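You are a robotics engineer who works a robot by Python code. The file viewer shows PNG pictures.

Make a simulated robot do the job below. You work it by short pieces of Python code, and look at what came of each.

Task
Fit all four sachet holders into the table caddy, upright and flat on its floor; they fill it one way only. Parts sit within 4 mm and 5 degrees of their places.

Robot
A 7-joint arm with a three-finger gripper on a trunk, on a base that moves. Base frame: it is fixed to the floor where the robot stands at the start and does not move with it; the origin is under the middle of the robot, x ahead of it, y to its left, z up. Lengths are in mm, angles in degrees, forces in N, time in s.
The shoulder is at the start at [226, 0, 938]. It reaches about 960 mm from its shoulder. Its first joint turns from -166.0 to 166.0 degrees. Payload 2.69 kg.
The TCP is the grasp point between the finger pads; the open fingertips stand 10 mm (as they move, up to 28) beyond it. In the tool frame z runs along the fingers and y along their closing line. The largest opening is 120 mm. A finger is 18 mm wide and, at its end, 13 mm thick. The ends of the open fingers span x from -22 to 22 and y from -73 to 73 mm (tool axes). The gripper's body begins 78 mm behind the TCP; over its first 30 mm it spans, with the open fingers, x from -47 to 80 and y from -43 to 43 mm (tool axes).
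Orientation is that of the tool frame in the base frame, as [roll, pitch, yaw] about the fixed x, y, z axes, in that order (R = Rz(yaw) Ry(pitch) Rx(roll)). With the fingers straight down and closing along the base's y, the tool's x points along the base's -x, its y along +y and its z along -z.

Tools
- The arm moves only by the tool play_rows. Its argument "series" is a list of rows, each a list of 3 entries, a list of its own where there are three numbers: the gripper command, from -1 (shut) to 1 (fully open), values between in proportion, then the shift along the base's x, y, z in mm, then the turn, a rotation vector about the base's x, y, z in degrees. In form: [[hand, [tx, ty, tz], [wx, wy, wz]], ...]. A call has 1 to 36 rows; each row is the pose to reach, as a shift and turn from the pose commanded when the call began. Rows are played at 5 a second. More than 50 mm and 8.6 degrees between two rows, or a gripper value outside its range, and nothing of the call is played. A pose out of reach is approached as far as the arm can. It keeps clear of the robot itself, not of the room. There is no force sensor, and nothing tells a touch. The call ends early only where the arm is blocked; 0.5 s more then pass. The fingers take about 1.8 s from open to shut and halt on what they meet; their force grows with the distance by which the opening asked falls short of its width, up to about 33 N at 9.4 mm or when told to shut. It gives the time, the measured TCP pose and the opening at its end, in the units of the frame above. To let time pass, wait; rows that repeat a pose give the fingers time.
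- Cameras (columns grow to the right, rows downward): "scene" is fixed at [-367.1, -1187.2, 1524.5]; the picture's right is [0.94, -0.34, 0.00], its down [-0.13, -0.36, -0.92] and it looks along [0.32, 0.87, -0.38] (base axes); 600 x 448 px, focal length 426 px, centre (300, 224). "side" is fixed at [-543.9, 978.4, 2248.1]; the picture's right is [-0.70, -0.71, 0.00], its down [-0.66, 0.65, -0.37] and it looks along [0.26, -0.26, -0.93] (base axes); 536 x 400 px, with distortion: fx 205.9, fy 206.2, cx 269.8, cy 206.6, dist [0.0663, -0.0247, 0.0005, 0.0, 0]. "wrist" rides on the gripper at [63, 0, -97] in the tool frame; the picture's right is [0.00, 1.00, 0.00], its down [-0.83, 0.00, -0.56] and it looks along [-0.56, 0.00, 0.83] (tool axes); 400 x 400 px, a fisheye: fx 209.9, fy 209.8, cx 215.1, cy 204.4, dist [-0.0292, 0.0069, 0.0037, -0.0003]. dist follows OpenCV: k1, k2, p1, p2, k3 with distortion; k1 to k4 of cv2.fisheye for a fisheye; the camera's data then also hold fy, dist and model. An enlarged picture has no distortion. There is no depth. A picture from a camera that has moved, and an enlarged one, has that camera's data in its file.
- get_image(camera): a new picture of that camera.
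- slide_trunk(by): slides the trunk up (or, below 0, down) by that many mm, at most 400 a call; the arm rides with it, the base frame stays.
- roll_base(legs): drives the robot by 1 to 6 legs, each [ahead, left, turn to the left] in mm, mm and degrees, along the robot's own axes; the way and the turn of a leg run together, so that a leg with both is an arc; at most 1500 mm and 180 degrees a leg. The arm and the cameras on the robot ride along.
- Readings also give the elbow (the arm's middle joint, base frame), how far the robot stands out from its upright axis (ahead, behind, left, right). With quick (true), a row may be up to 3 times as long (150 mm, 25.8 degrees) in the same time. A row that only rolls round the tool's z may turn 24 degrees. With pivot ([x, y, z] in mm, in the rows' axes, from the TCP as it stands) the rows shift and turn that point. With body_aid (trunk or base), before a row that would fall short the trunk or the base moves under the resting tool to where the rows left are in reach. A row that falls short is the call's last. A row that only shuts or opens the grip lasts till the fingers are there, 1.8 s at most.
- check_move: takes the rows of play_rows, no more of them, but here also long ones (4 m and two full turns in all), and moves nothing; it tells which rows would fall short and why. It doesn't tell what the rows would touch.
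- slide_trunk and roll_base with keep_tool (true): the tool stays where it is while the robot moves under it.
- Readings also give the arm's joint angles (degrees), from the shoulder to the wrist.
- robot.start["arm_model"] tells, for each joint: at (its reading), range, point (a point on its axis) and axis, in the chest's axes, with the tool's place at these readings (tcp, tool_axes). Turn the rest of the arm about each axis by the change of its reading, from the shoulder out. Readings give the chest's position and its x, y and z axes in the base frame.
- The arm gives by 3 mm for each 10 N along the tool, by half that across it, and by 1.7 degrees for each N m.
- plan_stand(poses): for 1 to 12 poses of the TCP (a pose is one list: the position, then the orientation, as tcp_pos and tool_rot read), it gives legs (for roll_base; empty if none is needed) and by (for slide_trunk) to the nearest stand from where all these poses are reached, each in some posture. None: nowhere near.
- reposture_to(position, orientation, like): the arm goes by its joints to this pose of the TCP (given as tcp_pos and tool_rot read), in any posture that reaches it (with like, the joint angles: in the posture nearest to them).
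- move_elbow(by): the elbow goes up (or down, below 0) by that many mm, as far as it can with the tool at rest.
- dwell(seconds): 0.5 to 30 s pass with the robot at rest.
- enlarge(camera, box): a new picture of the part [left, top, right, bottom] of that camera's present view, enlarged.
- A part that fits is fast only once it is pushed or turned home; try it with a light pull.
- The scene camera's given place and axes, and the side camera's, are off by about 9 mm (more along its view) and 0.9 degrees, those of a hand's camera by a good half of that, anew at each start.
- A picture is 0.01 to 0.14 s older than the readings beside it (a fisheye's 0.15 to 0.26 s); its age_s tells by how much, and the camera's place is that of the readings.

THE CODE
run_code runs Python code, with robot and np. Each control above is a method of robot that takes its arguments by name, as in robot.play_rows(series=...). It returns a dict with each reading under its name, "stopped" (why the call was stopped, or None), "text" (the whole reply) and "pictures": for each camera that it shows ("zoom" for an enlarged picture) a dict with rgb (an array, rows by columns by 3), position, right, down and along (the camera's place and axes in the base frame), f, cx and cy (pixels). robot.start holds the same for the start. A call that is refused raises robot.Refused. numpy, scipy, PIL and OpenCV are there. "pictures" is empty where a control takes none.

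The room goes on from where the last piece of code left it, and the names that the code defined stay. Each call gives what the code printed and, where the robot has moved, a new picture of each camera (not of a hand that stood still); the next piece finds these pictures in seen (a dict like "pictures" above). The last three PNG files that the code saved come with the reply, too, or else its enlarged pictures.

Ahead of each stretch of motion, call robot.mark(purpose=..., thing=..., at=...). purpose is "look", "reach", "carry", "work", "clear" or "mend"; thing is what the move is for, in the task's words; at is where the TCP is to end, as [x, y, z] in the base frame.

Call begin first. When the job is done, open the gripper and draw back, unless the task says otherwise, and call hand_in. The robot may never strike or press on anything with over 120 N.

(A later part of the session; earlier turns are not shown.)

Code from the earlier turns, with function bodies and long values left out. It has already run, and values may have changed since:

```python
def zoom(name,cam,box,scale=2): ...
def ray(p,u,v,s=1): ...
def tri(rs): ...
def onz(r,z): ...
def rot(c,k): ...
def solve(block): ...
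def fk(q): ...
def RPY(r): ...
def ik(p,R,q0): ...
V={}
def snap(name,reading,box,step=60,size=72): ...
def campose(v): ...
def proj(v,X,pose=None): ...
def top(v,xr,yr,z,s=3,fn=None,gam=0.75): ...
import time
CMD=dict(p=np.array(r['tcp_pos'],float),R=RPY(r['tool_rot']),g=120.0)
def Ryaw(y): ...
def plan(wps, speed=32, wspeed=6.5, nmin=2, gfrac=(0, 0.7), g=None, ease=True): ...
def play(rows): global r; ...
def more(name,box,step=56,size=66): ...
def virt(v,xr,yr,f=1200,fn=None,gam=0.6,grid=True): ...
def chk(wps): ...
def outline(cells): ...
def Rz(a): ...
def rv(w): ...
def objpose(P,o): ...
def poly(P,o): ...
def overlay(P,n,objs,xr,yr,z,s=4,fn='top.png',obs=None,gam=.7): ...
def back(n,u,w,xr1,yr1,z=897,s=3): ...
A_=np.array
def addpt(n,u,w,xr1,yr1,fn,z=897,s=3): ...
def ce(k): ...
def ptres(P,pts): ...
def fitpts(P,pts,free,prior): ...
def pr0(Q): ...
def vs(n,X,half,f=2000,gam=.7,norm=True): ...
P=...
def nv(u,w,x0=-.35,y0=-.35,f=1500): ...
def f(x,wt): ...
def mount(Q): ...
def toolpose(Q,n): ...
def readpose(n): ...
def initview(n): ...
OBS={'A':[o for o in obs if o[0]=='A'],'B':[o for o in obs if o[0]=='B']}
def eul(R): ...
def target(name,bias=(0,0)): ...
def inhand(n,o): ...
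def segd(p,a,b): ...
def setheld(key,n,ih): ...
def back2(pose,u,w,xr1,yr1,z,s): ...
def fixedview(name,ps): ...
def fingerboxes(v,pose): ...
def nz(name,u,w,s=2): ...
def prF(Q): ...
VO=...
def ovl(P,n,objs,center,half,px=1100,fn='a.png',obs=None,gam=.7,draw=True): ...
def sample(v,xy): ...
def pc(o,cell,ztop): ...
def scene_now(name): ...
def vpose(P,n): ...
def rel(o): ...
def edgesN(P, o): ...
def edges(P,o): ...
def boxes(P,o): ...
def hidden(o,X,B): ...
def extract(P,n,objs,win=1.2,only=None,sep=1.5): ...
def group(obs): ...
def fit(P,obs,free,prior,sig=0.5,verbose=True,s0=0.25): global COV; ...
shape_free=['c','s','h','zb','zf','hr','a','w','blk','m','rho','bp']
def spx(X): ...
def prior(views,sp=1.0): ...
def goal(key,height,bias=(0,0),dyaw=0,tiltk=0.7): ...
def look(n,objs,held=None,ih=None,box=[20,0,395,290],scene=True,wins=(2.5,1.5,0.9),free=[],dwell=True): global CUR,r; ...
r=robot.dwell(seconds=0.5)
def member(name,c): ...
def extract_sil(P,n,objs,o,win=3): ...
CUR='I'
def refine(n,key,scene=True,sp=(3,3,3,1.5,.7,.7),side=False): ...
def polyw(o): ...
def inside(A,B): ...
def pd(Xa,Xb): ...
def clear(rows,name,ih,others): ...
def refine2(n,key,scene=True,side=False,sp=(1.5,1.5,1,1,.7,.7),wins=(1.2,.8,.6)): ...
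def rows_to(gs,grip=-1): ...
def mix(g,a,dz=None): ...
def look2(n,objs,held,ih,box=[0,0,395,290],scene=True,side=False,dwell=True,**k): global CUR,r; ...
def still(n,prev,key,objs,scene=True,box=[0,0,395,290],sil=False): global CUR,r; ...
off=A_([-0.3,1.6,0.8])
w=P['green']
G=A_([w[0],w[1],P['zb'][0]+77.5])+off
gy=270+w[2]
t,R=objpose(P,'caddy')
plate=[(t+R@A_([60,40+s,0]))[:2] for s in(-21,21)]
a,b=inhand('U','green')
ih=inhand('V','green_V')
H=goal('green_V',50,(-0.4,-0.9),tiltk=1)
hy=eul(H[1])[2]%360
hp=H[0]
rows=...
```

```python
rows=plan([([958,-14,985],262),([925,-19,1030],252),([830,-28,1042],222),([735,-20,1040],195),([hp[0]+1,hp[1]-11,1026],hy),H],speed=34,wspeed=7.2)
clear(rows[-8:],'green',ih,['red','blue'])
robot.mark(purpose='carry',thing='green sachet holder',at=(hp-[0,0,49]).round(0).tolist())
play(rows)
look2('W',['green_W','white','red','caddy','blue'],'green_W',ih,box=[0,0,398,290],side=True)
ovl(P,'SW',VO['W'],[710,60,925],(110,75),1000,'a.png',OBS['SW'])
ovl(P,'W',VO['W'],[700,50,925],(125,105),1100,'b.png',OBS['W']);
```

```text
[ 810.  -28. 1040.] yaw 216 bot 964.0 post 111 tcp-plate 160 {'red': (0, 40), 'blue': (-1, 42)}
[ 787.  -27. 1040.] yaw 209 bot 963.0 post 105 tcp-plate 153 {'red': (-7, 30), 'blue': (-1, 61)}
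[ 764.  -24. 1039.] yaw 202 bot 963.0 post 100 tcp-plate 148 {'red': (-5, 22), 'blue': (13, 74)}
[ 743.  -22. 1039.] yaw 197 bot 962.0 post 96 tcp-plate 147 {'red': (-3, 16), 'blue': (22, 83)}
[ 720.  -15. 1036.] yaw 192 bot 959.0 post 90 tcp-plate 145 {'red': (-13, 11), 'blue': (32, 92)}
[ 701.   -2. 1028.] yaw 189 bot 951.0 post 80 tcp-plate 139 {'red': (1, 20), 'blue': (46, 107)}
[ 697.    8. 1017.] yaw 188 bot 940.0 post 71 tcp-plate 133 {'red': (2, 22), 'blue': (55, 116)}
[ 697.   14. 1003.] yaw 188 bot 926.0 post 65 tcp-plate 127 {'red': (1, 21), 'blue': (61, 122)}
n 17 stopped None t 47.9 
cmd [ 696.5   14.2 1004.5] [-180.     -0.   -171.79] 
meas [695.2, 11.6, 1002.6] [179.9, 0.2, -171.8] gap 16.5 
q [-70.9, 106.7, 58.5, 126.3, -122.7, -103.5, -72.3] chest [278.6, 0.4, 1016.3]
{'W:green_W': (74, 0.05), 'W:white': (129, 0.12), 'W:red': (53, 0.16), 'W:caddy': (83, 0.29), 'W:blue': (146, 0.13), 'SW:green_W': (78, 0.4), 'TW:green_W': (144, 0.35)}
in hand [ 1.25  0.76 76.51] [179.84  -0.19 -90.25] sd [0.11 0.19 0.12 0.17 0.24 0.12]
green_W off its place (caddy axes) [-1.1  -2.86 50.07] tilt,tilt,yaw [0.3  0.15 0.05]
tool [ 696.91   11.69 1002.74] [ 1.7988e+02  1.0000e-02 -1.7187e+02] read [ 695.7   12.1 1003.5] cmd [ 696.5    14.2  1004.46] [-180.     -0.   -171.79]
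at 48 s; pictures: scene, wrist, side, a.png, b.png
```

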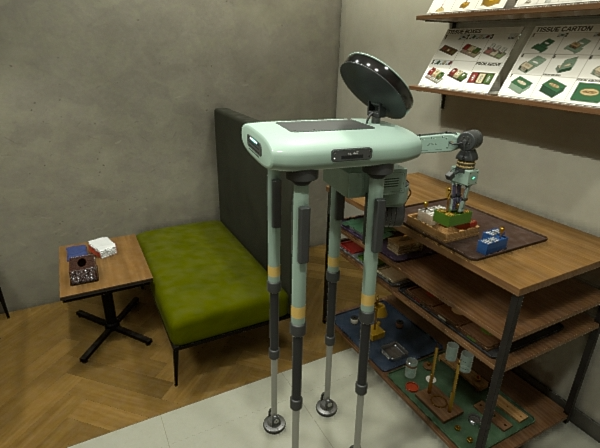

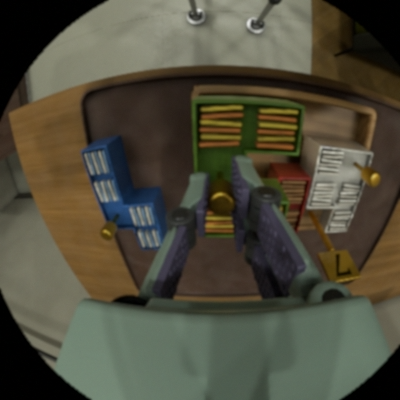

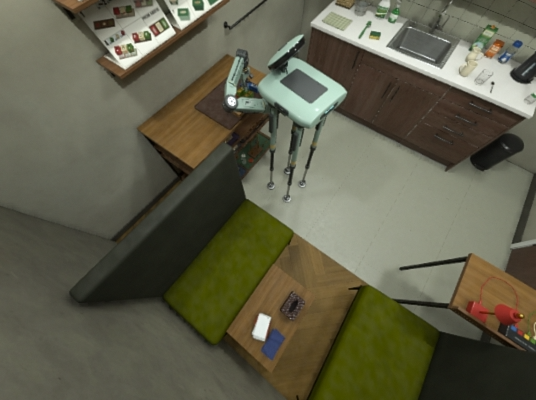

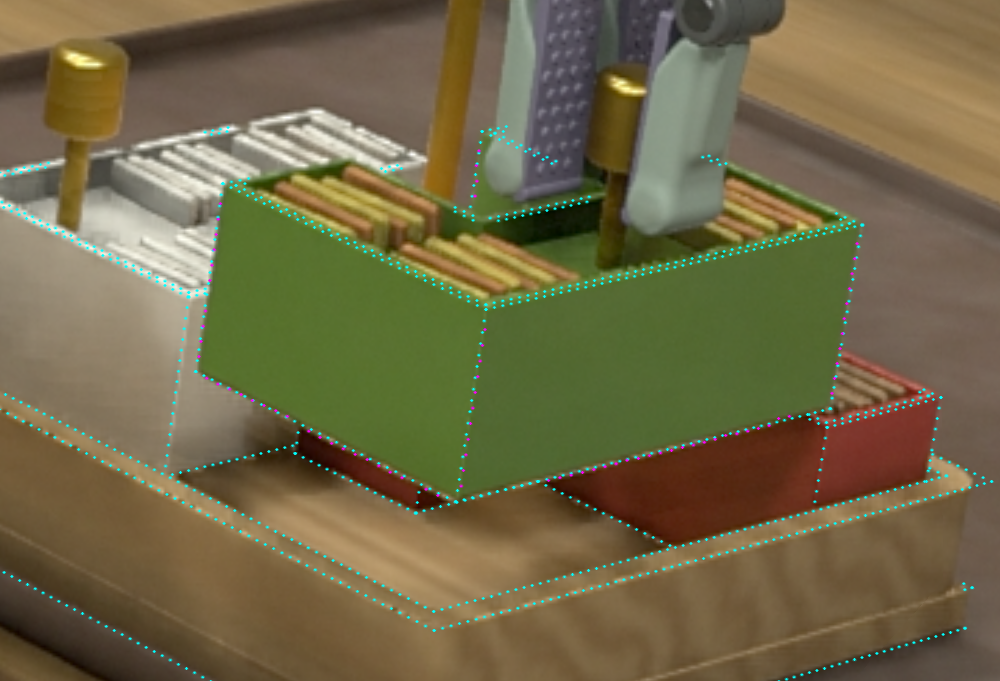

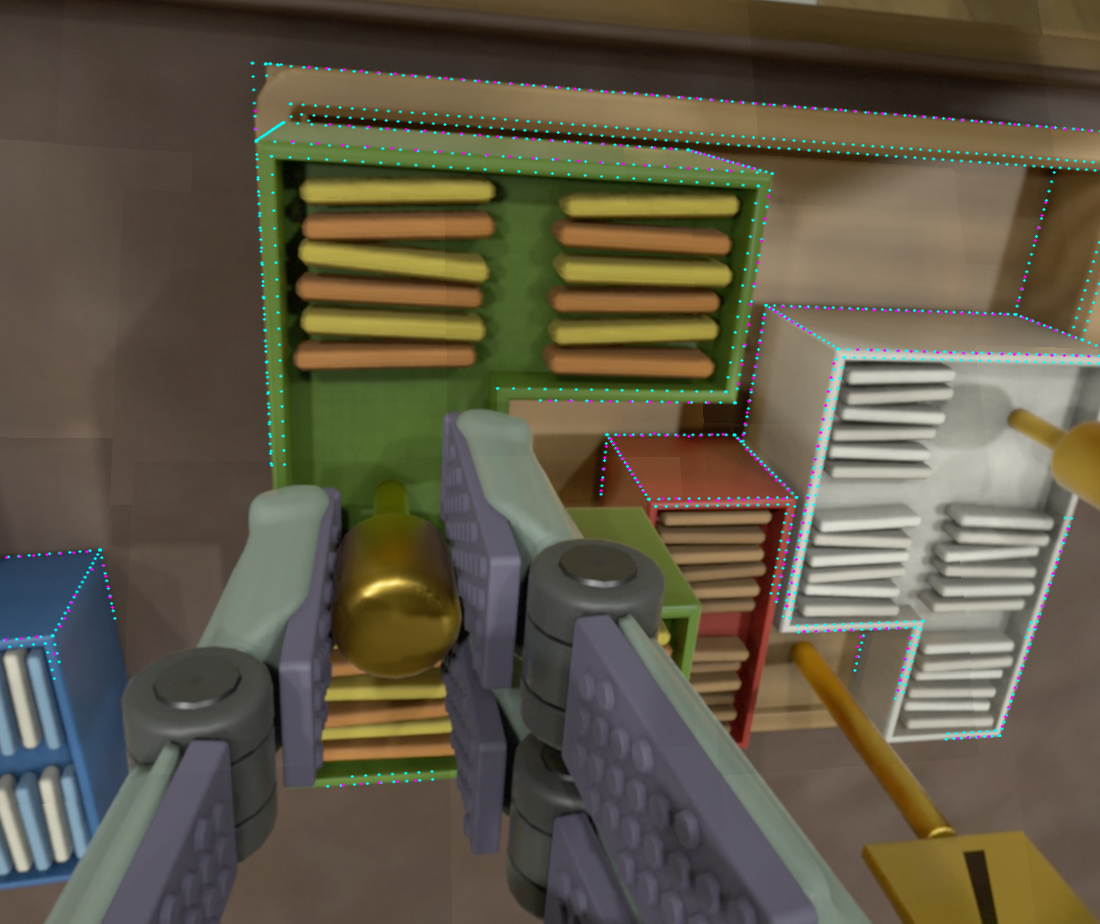

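```python
P['red_0']=A_([747.44,285.2,10.98]);P['white_0']=A_([901.6,237.29,-5.06])
VG={'S':['red_0','white_0','caddy','green','blue'],'T':['red_0','white_0','caddy','green','blue'],'A':['red_0','white_0','caddy','blue'],'B':['red_0','white_0','caddy','green','blue'],
'F':['red_F','white_0','caddy','green','blue'],'K':['red','white_0','caddy','green','blue'],'L':['white_0','red','caddy','green','blue'],'N':['white_N','red','caddy','green','blue'],'R':['white','red','caddy','green','blue'],'U':['green','white','red','caddy','blue'],'W':['green_W','white','red','caddy','blue'],'SW':['green_W','white','red','caddy','blue'],'TW':['green_W','white','red','caddy','blue']}
wv='ABFKLNRUW';pv=prior(wv)
def prG(Q): return np.r_[pv(Q),Q['red'][4:]/.05,Q['white'][4:]/.05,(Q['red'][3]-Q['white'][3])/.05,(Q['c']-40)/.05]
t0=time.time();OG={}
for n in VG: OG[n]=extract(P,n,VG[n],.7*(1.5 if n[0] in 'ST' else 1),sep=1.3)
Pold={k:v.copy() for k,v in P.items()}
fit(P,sum(OG.values(),[]),shape_free+['red_0','white_0','red','white','red_F','white_N','green_W','green','blue','caddy','vS','vT']+['v'+n for n in wv],prG)
print(time.time()-t0,{k:P[k].round(2).tolist() for k in shape_free+['caddy','green','blue','vS','vT']})
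for o in ('red','white','green_W'): rel(o)
print(inhand('W','green_W')[0])
```

```text
{'S:red_0': (32, 0.3), 'S:white_0': (57, 0.28), 'S:caddy': (415, 0.14), 'S:green': (69, 0.34), 'S:blue': (110, 0.15), 'T:red_0': (156, 0.15), 'T:white_0': (119, 0.09), 'T:caddy': (269, 0.14), 'T:green': (168, 0.19), 'T:blue': (169, 0.31), 'A:red_0': (183, 0.07), 'A:white_0': (132, 0.13), 'A:caddy': (327, 0.08), 'A:blue': (168, 0.25), 'B:red_0': (79, 0.03), 'B:white_0': (96, 0.19), 'B:caddy': (357, 0.07), 'B:green': (146, 0.32), 'B:blue': (37, 0.23), 'F:red_F': (58, 0.07), 'F:white_0': (109, 0.07), 'F:caddy': (165, 0.05), 'F:green': (213, 0.08), 'F:blue': (121, 0.06), 'K:red': (63, 0.09), 'K:white_0': (103, 0.08), 'K:caddy': (166, 0.06), 'K:green': (188, 0.1), 'K:blue': (125, 0.05), 'L:white_0': (114, 0.04), 'L:red': (41, 0.1), 'L:caddy': (177, 0.1), 'L:green': (188, 0.15), 'L:blue': (52, 0.1), 'N:white_N': (104, 0.04), 'N:red': (83, 0.08), 'N:caddy': (156, 0.05), 'N:green': (38, 0.07), 'R:white': (85, 0.08), 'R:red': (80, 0.06), 'R:caddy': (131, 0.04), 'R:green': (15, 0.25), 'U:green': (110, 0.1), 'U:white': (10, 0.17), 'U:red': (63, 0.14), 'U:caddy': (126, 0.06), 'U:blue': (138, 0.13), 'W:green_W': (73, 0.06), 'W:white': (127, 0.05), 'W:red': (53, 0.13), 'W:caddy': (83, 0.11), 'W:blue': (146, 0.13), 'SW:green_W': (77, 0.41), 'SW:white': (31, 0.16), 'SW:red': (31, 0.13), 'SW:caddy': (233, 0.18), 'SW:blue': (112, 0.17), 'TW:green_W': (146, 0.33), 'TW:white': (38, 0.55), 'TW:red': (14, 0.17), 'TW:caddy': (113, 0.21), 'TW:blue': (70, 0.23)}
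44.90158128738403 {'c': [39.98], 's': [0.75], 'h': [43.18], 'zb': [866.47], 'zf': [876.94], 'hr': [25.84], 'a': [80.76, 100.73], 'w': [9.1], 'blk': [60.0, 39.79, 19.39, 25.71], 'm': [71.17, -3.01, -109.47, 0.24, 0.54, 0.27], 'rho': [-0.04, 0.67, 1.07], 'bp': [9.02, 9.81], 'caddy': [704.15, 97.72, 8.3], 'green': [960.07, -13.81, -7.28], 'blue': [799.74, -110.16, 12.34], 'vS': [1.37, -3.96, 10.63, -0.48, -0.86, 0.45], 'vT': [8.0, 2.24, -3.34, 0.1, 0.12, -0.58]}
red off its place (caddy axes) [-0.05 -0.58  1.5 ] tilt,tilt,yaw [-0.01 -0.02  0.28]
white off its place (caddy axes) [1.23 0.49 1.5 ] tilt,tilt,yaw [-0.   -0.01 -0.09]
green_W off its place (caddy axes) [-1.07 -2.92 50.19] tilt,tilt,yaw [0.23 0.12 0.04]
[ 0.64152149  0.37450843 76.67965651]
at 48 s; pictures: none, as the robot has not moved
```

```python
CUR='W';ih=inhand('W','green_W')
g1=goal('green_W',48,(-0.3,-0.65),tiltk=0.5);print(g1[0]-CMD['p'])
play(rows_to([mix(g1,.7,1.2),mix(g1,1,0),mix(g1,1,-3),mix(g1,1,-9),mix(g1,1,-16),mix(g1,1,-21),mix(g1,1,-25),mix(g1,1,-27.5)]))
look2('X',['green_X','white','red','caddy','blue'],'green_X',ih,box=[0,0,398,290])
ovl(P,'SX',VO['X'],[710,60,915],(110,75),900,'a.png',OBS['SX'])
ovl(P,'X',VO['X'],[700,50,915],(125,105),900,'b.png',OBS['X']);
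```

```text
[ 0.33220726  2.49642789 -2.18597252]
n 8 stopped None t 50.3 
cmd [696.8  16.7 974.8] [-1.7988e+02  6.0000e-02 -1.7183e+02] 
meas [697.4, 14.6, 974.7] [179.9, 0.2, -171.8] gap 16.5 
q [-71.6, 104.7, 61.9, 129.1, -119.4, -101.3, -72.4] chest [278.6, 0.4, 1016.5]
{'X:green_X': (86, 0.05), 'X:white': (122, 0.09), 'X:red': (46, 0.11), 'X:caddy': (100, 0.04), 'X:blue': (149, 0.12), 'SX:green_X': (28, 0.21)}
in hand [ 0.75  0.25 76.5 ] [ 1.7987e+02  3.0000e-02 -9.0040e+01] sd [0.11 0.31 0.13 0.3  0.44 0.16]
green_X off its place (caddy axes) [ 0.46 -0.9  21.29] tilt,tilt,yaw [ 0.1   0.08 -0.15]
tool [697.24  14.54 974.72] [ 1.7986e+02  5.0000e-02 -1.7188e+02] read [696.7  13.9 974.9] cmd [696.83  16.7  974.78] [-1.7988e+02  6.0000e-02 -1.7183e+02]
at 51 s; pictures: scene, wrist, side, a.png, b.png
```

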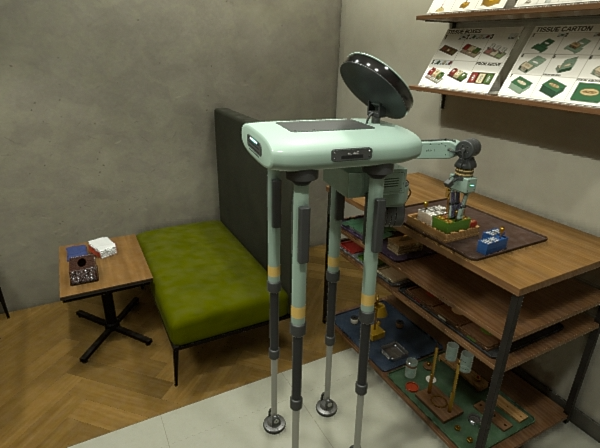

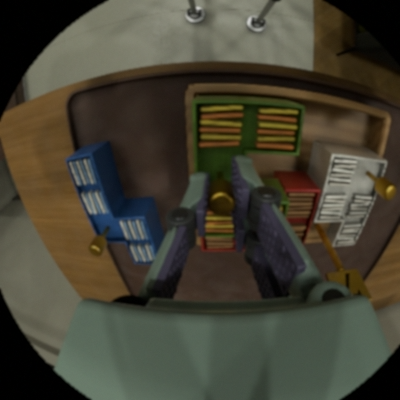

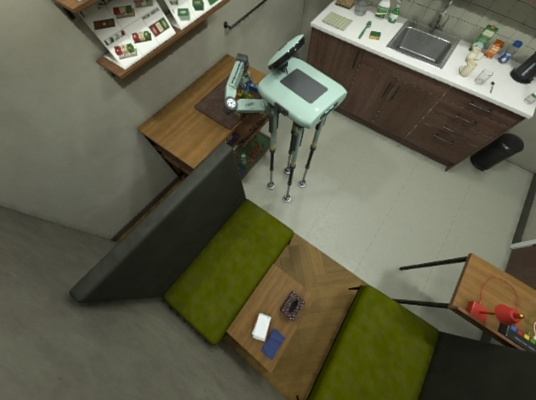

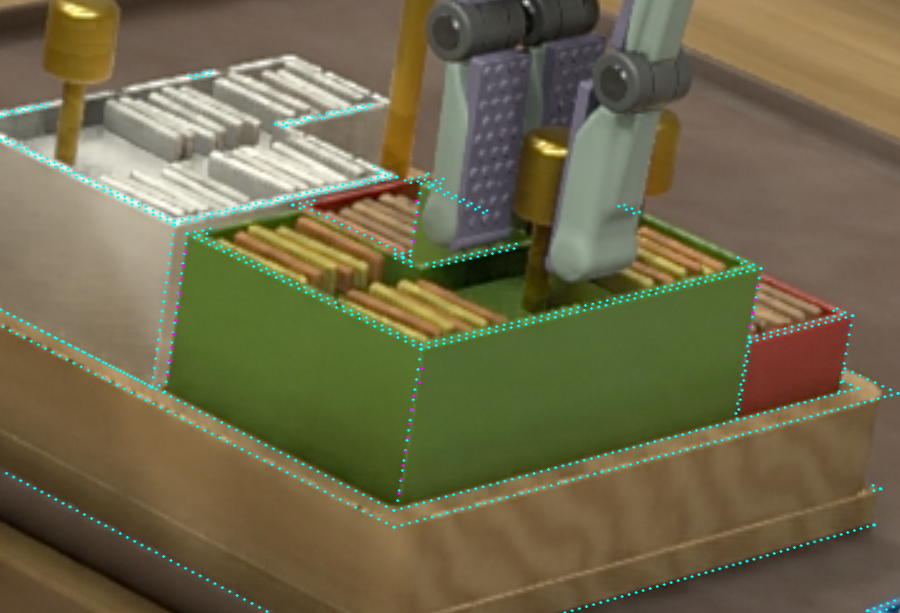

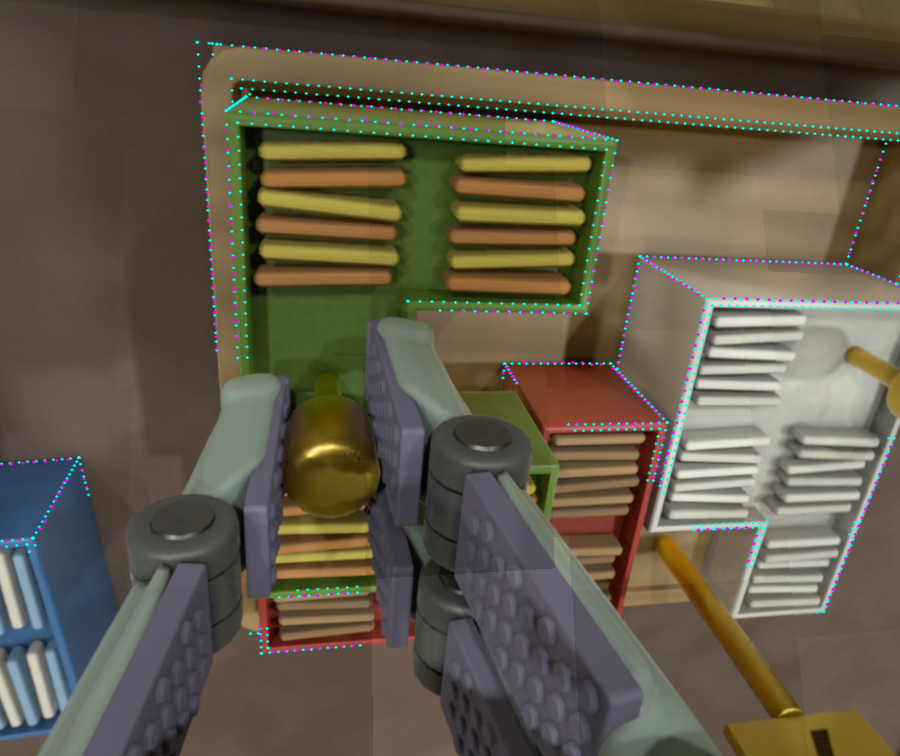

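```python
ih=inhand('X','green_X')
g=goal('green_X',1.0,(-0.45,-0.75),tiltk=0);print(g[0]-CMD['p'])
play(rows_to([mix(g,.4,16),mix(g,.8,10),mix(g,1,4.5),mix(g,1,1.2),g]))
look2('Y',['green_Y','white','red','caddy','blue'],'green_Y',ih,box=[0,0,398,290])
ovl(P,'Y',VO['Y'],[700,50,915],(125,105),900,'b.png',OBS['Y']);
```

```text
[-9.25327908e-01  1.56057183e-02 -2.02854394e+01]
n 5 stopped None t 51.9 
cmd [695.9  16.7 954.5] [-1.7988e+02  6.0000e-02 -1.7168e+02] 
meas [695.9, 14.8, 954.4] [179.9, 0.1, -171.8] gap 16.5 
q [-71.8, 103.1, 64.2, 131.0, -117.1, -100.0, -72.8] chest [278.5, 0.4, 1016.6]
{'Y:green_Y': (50, 0.01), 'Y:white': (117, 0.1), 'Y:red': (51, 0.17), 'Y:caddy': (49, 0.03), 'Y:blue': (150, 0.11), 'SY:green_Y': (9, 0.12)}
in hand [ 0.64  0.14 76.27] [ 1.7995e+02  1.0000e-02 -9.0080e+01] sd [0.25 0.48 0.17 0.41 0.59 0.27]
green_Y off its place (caddy axes) [-0.39 -0.76  1.67] tilt,tilt,yaw [ 0.09  0.1  -0.1 ]
tool [696.37  14.72 954.88] [ 1.7990e+02 -5.0000e-02 -1.7188e+02] read [696.   14.3 955.2] cmd [695.9   16.72 954.49] [-1.7988e+02  6.0000e-02 -1.7168e+02]
at 52 s; pictures: scene, wrist, side, b.png
```

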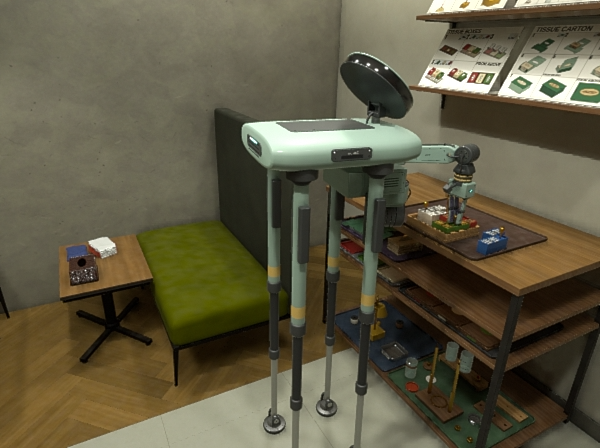

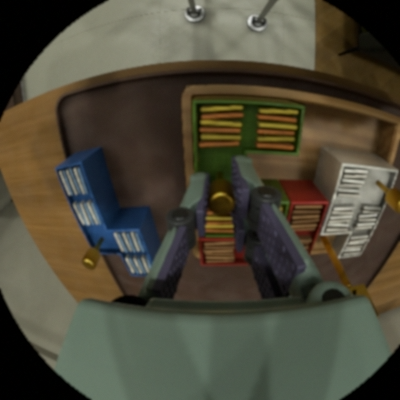

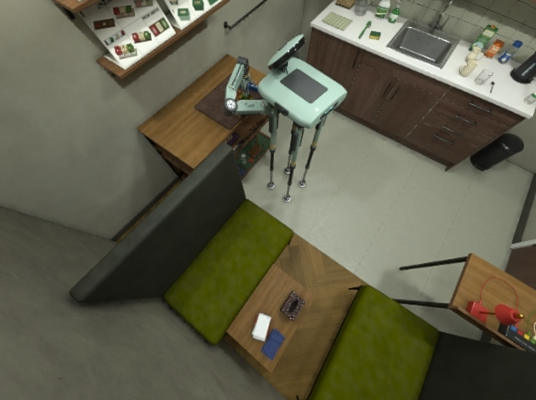

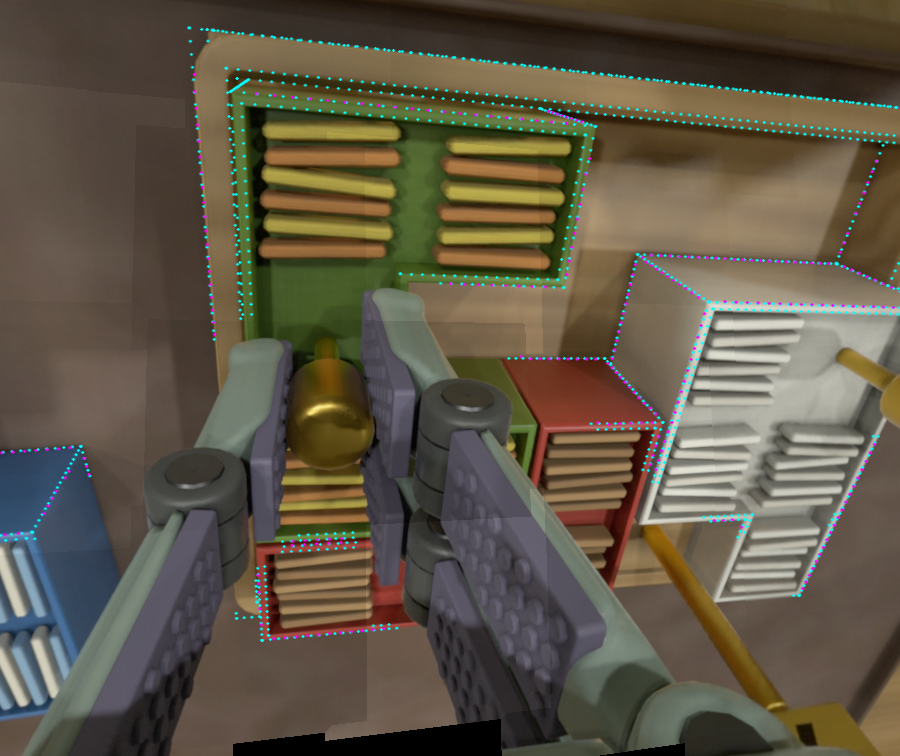

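```python
robot.mark(purpose='clear',thing='green sachet holder',at=[697,15,995])
play([[42/60-1,[0,0,0],[0,0,0]]])
P['green_0']=P['green'].copy();P['green']=P['green_Y'].copy()
still('Z','Y','green',['green','white','red','caddy','blue'],box=[0,0,398,290])
ovl(P,'Z',VO['Z'],[700,50,915],(125,105),900,'b.png',OBS['Z']);
chk([[697,15,995,188],[800,-108,995,192],[800,-108,944,192],[800,-108,1042,192],[720,-40,1042,150],[646,91,1042,98.3],[646,91,955,98.3],[646,91,1040,98.3]])
```

```text
n 1 stopped None t 53.4 
cmd [695.9  16.7 954.5] [-1.7988e+02  6.0000e-02 -1.7168e+02] 
meas [696.4, 14.4, 953.4] [-179.9, 0.5, -171.8] gap 41.4 
q [-72.1, 102.9, 64.0, 131.4, -116.7, -99.7, -72.9] chest [278.5, 0.4, 1016.5]
{'Z:green': (63, 0.04), 'Z:white': (112, 0.09), 'Z:red': (46, 0.11), 'Z:caddy': (57, 0.03), 'Z:blue': (132, 0.12), 'SZ:green': (9, 0.06)}
in hand [1.41e+00 5.00e-02 7.50e+01] [179.35  -0.18 -89.99] sd [0.2  0.39 0.16 0.33 0.53 0.23]
green off its place (caddy axes) [-0.55 -1.03  1.94] tilt,tilt,yaw [ 0.06  0.24 -0.17]
every row is in reach
at 53 s; pictures: scene, wrist, side, b.png
```

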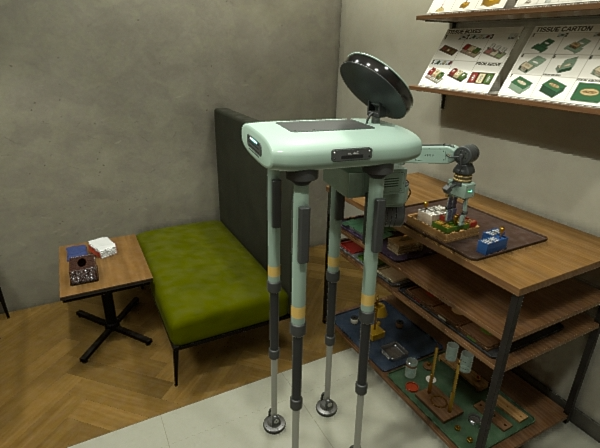

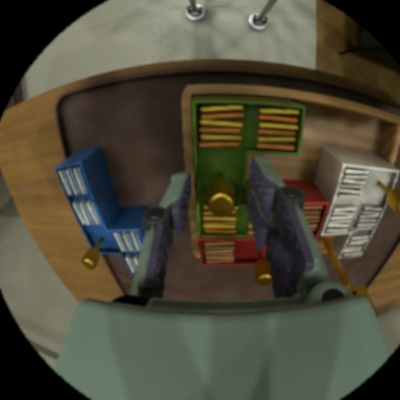

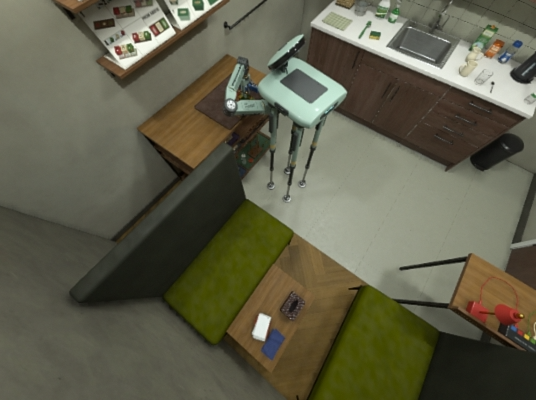

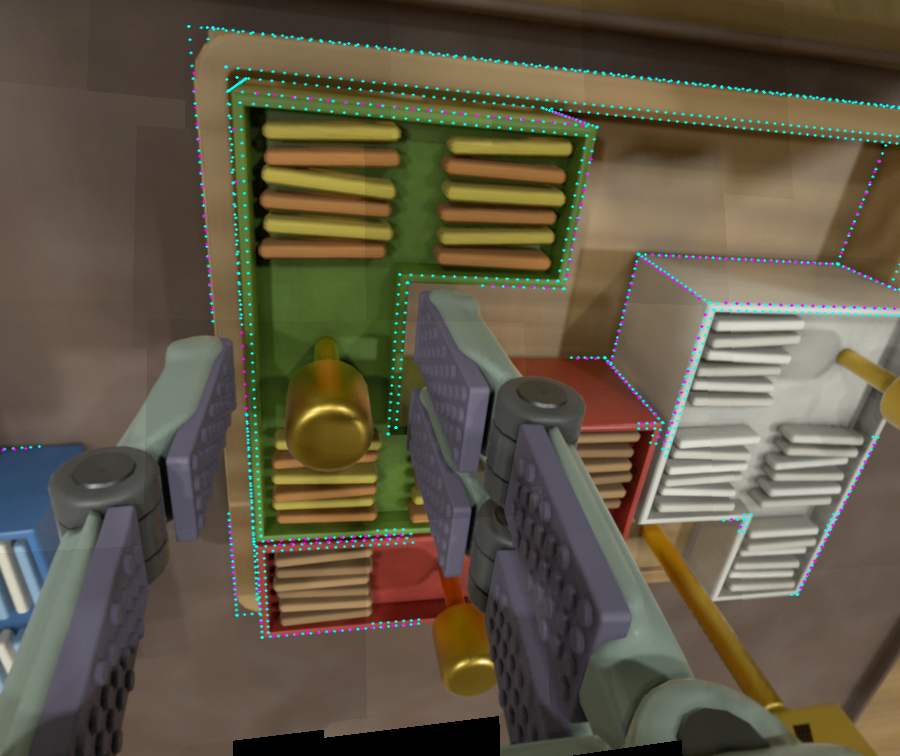

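```python
off=A_([-0.4,1.3,0.5])
w=P['blue'];G=A_([w[0],w[1],P['zb'][0]+77.3])+off;gy=180+w[2]
rows=plan([([CMD['p'][0]+.5,CMD['p'][1]-.5,988],CMD['R']),([725,-20,1003],189.5),([G[0]-14,G[1]+16,997],gy),([G[0],G[1],974],gy),(G,gy)],speed=32,wspeed=7.5,g=42)
for row in rows: print((CMD['p']+row[1]).round(0))
robot.mark(purpose='reach',thing='blue sachet holder',at=G.round(0).tolist())
play(rows)
look('a',['blue','green','white','red','caddy'],box=[0,0,398,290])
a,b=inhand('a','blue');print(a.round(2),eul(b))
ovl(P,'a',VO['a'],[760,-70,900],(130,110),900,'b.png',OBS['a']);
```

```text
[696.  17. 972.]
[696.  16. 989.]
[709.   0. 999.]
[ 729.  -25. 1003.]
[ 749.  -50. 1002.]
[ 769.  -74. 1000.]
[786. -93. 997.]
[ 799. -108.  979.]
[ 799. -109.  960.]
[ 799. -109.  944.]
n 10 stopped None t 56.0 
cmd [ 799.3 -108.9  944.3] [-180.      0.   -167.66] 
meas [799.3, -109.3, 944.0] [180.0, 0.3, -167.8] gap 41.4 
q [-45.1, 109.9, 78.3, 111.5, -112.5, -93.0, -81.4] chest [279.4, -1.2, 1017.3]
{'a:blue': (108, 0.04), 'a:green': (78, 0.28), 'a:white': (6, 0.34), 'a:red': (70, 0.1), 'a:caddy': (107, 0.12)}
tool [ 799.73 -110.95  943.49] [ 179.89    0.19 -167.77] read [ 798.4 -109.8  944.2] cmd [ 799.34 -108.86  944.27] [-180.      0.   -167.66]
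[ 0.08  0.63 77.02] [179.89  -0.19 179.89]
at 56 s; pictures: scene, wrist, side, b.png
```

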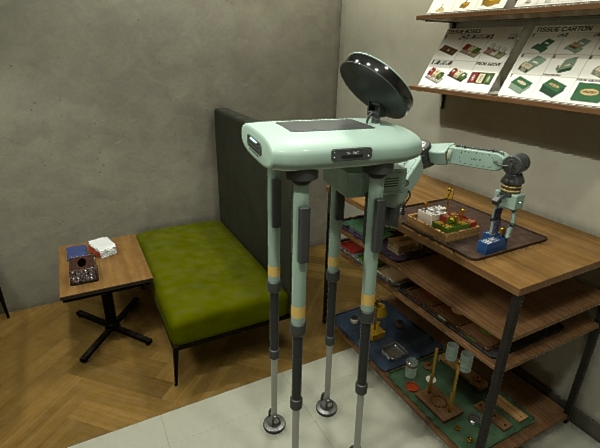

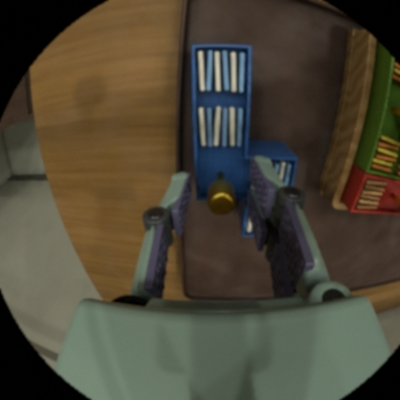

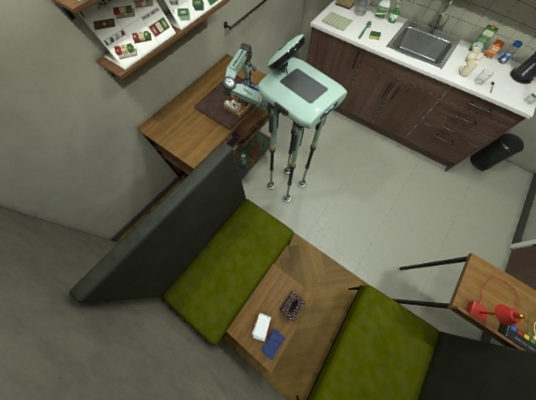

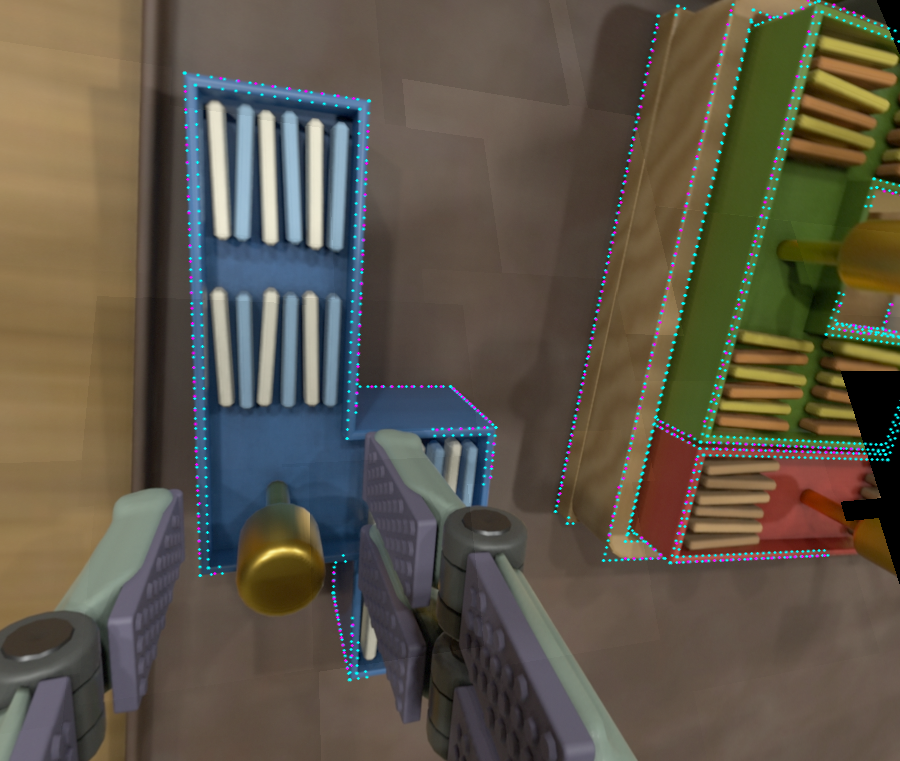

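```python
play([[-1,[0,0,0],[0,0,0]]])
P['blue_b']=P['blue'].copy()
still('b','a','blue_b',['blue_b','green','white','red','caddy'],scene=True,box=[0,0,398,290],sil=True)
ih=inhand('b','blue_b')
fixedview('Tb',[robot.enlarge(camera='side',box=[196,68,268,122])['pictures']['zoom']])
ovl(P,'Sb',VO['b'],[710,80,915],(135,80),1200,'a.png');
H=goal('blue_b',51,(-0.2,-0.3),tiltk=1);hy=eul(H[1])[2]%360;hp=H[0];print(hp,hy)
rows=plan([([798,-109,985],192),([778,-95,1032],183),([712,-15,1046],143),([hp[0]+9,hp[1]-16,1046],hy+6),([hp[0],hp[1],1034],hy),H],speed=32,wspeed=7.2)
clear(rows,'blue',ih,['green','red','white']);print(robot.check_move(series=rows)['text'])
```

```text
n 1 stopped None t 57.4 
cmd [ 799.3 -108.9  944.3] [-180.      0.   -167.66] 
meas [799.2, -109.1, 944.0] [180.0, 0.3, -167.8] gap 16.7 
q [-45.2, 109.9, 78.2, 111.5, -112.5, -93.0, -81.3] chest [279.5, -1.1, 1017.3]
{'b:blue_b': (92, 0.19), 'Sb:blue_b': (109, 0.12)}
{'b:blue_b': (88, 0.04), 'b:green': (83, 0.23), 'b:white': (4, 0.09), 'b:red': (73, 0.12), 'b:caddy': (107, 0.12), 'Sb:blue_b': (106, 0.17)}
in hand [7.0e-02 5.6e-01 7.7e+01] [179.9   -0.2  179.86] sd [0.16 0.16 0.09]
blue_b off its place (caddy axes) [ 124.49 -219.47  -10.47] tilt,tilt,yaw [ 0.    0.   94.03]
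[ 643.64928723   90.83446141 1005.73572664] 98.31
[ 799. -111.  957.] yaw 192 bot 880.0 post 200 tcp-plate 238 {'green': (61, 102), 'red': (59, 120), 'white': (183, 250)}
[ 799. -111.  974.] yaw 192 bot 897.0 post 200 tcp-plate 238 {'green': (61, 101), 'red': (59, 120), 'white': (182, 249)}
[ 797. -110.  994.] yaw 191 bot 917.0 post 199 tcp-plate 237 {'green': (60, 99), 'red': (58, 118), 'white': (181, 248)}
[ 787. -104. 1019.] yaw 187 bot 942.0 post 192 tcp-plate 230 {'green': (51, 90), 'red': (52, 111), 'white': (173, 238)}
[ 776.  -95. 1032.] yaw 182 bot 955.0 post 182 tcp-plate 220 {'green': (39, 78), 'red': (41, 102), 'white': (161, 226)}
[ 766.  -85. 1036.] yaw 176 bot 959.0 post 170 tcp-plate 210 {'green': (27, 68), 'red': (30, 92), 'white': (149, 213)}
[ 755.  -73. 1040.] yaw 170 bot 963.0 post 157 tcp-plate 197 {'green': (13, 56), 'red': (17, 80), 'white': (135, 199)}
[ 744.  -59. 1042.] yaw 163 bot 965.0 post 143 tcp-plate 184 {'green': (0, 36), 'red': (6, 67), 'white': (120, 184)}
[ 732.  -44. 1044.] yaw 155 bot 967.0 post 129 tcp-plate 170 {'green': (-2, 18), 'red': (-5, 56), 'white': (99, 161)}
[ 720.  -28. 1045.] yaw 148 bot 968.0 post 115 tcp-plate 157 {'green': (-1, 3), 'red': (-12, 46), 'white': (74, 136)}
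[ 709.  -12. 1045.] yaw 141 bot 968.0 post 103 tcp-plate 146 {'green': (-2, -7), 'red': (-13, 39), 'white': (51, 113)}
[ 698.    3. 1045.] yaw 134 bot 968.0 post 93 tcp-plate 137 {'green': (-4, -16), 'red': (-7, 35), 'white': (32, 92)}
[ 687.   18. 1045.] yaw 127 bot 968.0 post 84 tcp-plate 129 {'green': (-1, -11), 'red': (0, 34), 'white': (18, 72)}
[ 677.   34. 1045.] yaw 120 bot 968.0 post 76 tcp-plate 123 {'green': (-2, 6), 'red': (-1, 36), 'white': (8, 54)}
[ 668.   48. 1045.] yaw 114 bot 968.0 post 70 tcp-plate 120 {'green': (-1, 10), 'red': (-8, 40), 'white': (3, 40)}
[ 659.   62. 1045.] yaw 108 bot 968.0 post 67 tcp-plate 119 {'green': (-10, 2), 'red': (-6, 46), 'white': (0, 30)}
[ 651.   76. 1045.] yaw 103 bot 968.0 post 65 tcp-plate 120 {'green': (-5, 10), 'red': (-2, 53), 'white': (0, 25)}
[ 644.   89. 1034.] yaw 98 bot 957.0 post 64 tcp-plate 122 {'green': (1, 21), 'red': (1, 61), 'white': (2, 22)}
[ 644.   89. 1020.] yaw 98 bot 943.0 post 64 tcp-plate 122 {'green': (1, 21), 'red': (1, 61), 'white': (2, 22)}
[ 644.   89. 1005.] yaw 98 bot 928.0 post 64 tcp-plate 122 {'green': (1, 21), 'red': (1, 61), 'white': (2, 22)}
every row is in reach
at 57 s; pictures: scene, wrist, side, a.png
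```

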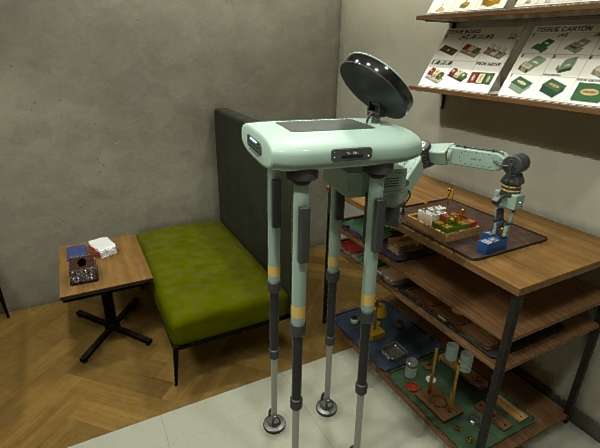

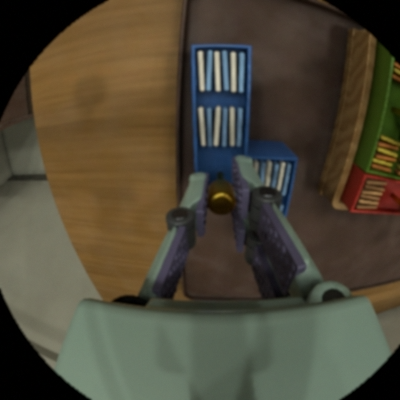

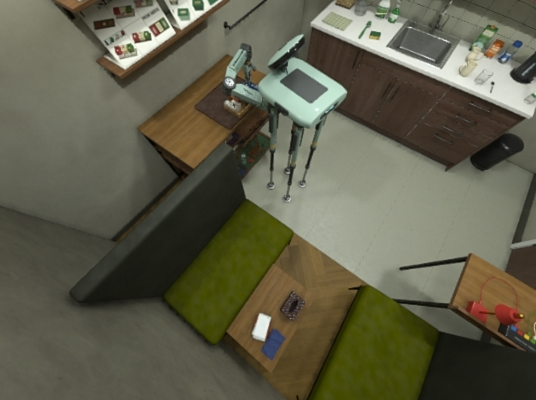

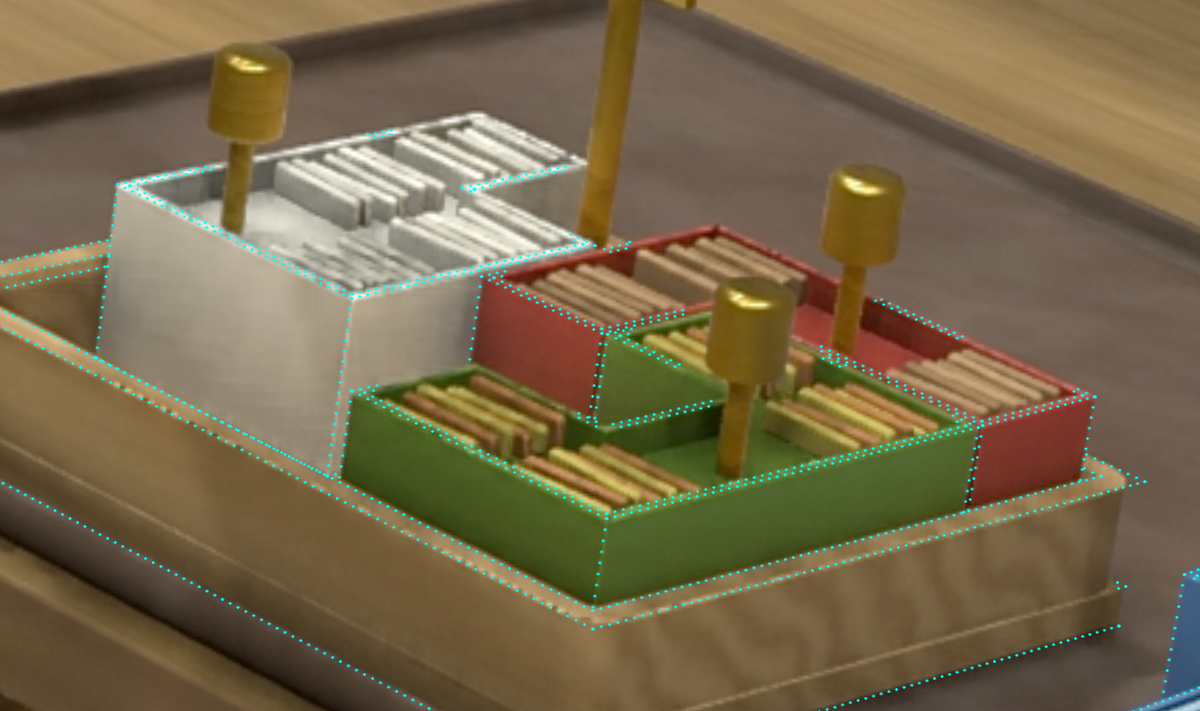

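```python
rows=plan([([798,-109,985],192),([778,-95,1032],183),([712,-15,1046],143),([hp[0]+7,hp[1]-13,1046],hy+5),([hp[0],hp[1],1038],hy),H],speed=32,wspeed=7.2)
robot.mark(purpose='carry',thing='blue sachet holder',at=(hp-[0,0,50]).round(0).tolist())
play(rows)
look2('c',['blue_c','green','white','red','caddy'],'blue_c',ih,box=[0,0,398,290],side=False)
ovl(P,'Sc',VO['c'],[680,100,930],(120,80),1100,'a.png',OBS['Sc'])
ovl(P,'c',VO['c'],[690,110,925],(125,125),1100,'b.png',OBS['c']);
```

```text
n 20 stopped None t 61.9 
cmd [ 643.6   90.8 1005.7] [-180.      0.     98.31] 
meas [644.1, 90.2, 1005.1] [-180.0, 0.0, 98.4] gap 16.7 
q [-91.5, 107.1, 54.6, 131.7, -127.1, -102.5, 31.6] chest [278.9, 0.3, 1016.2]
{'c:blue_c': (82, 0.06), 'c:green': (11, 0.59), 'c:white': (48, 0.12), 'c:red': (51, 0.09), 'c:caddy': (83, 0.09), 'Sc:blue_c': (102, 0.16)}
in hand [3.00e-02 7.40e-01 7.71e+01] [-179.84   -0.23  179.85] sd [0.22 0.19 0.11 0.16 0.2  0.32]
blue_c off its place (caddy axes) [2.000e-02 1.680e+00 5.134e+01] tilt,tilt,yaw [ 0.19 -0.15  0.34]
tool [ 643.86   90.65 1005.38] [-1.7998e+02  4.0000e-02  9.8490e+01] read [ 643.4   90.3 1005.2] cmd [ 643.65   90.83 1005.74] [-180.      0.     98.31]
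at 62 s; pictures: scene, wrist, side, a.png, b.png
```

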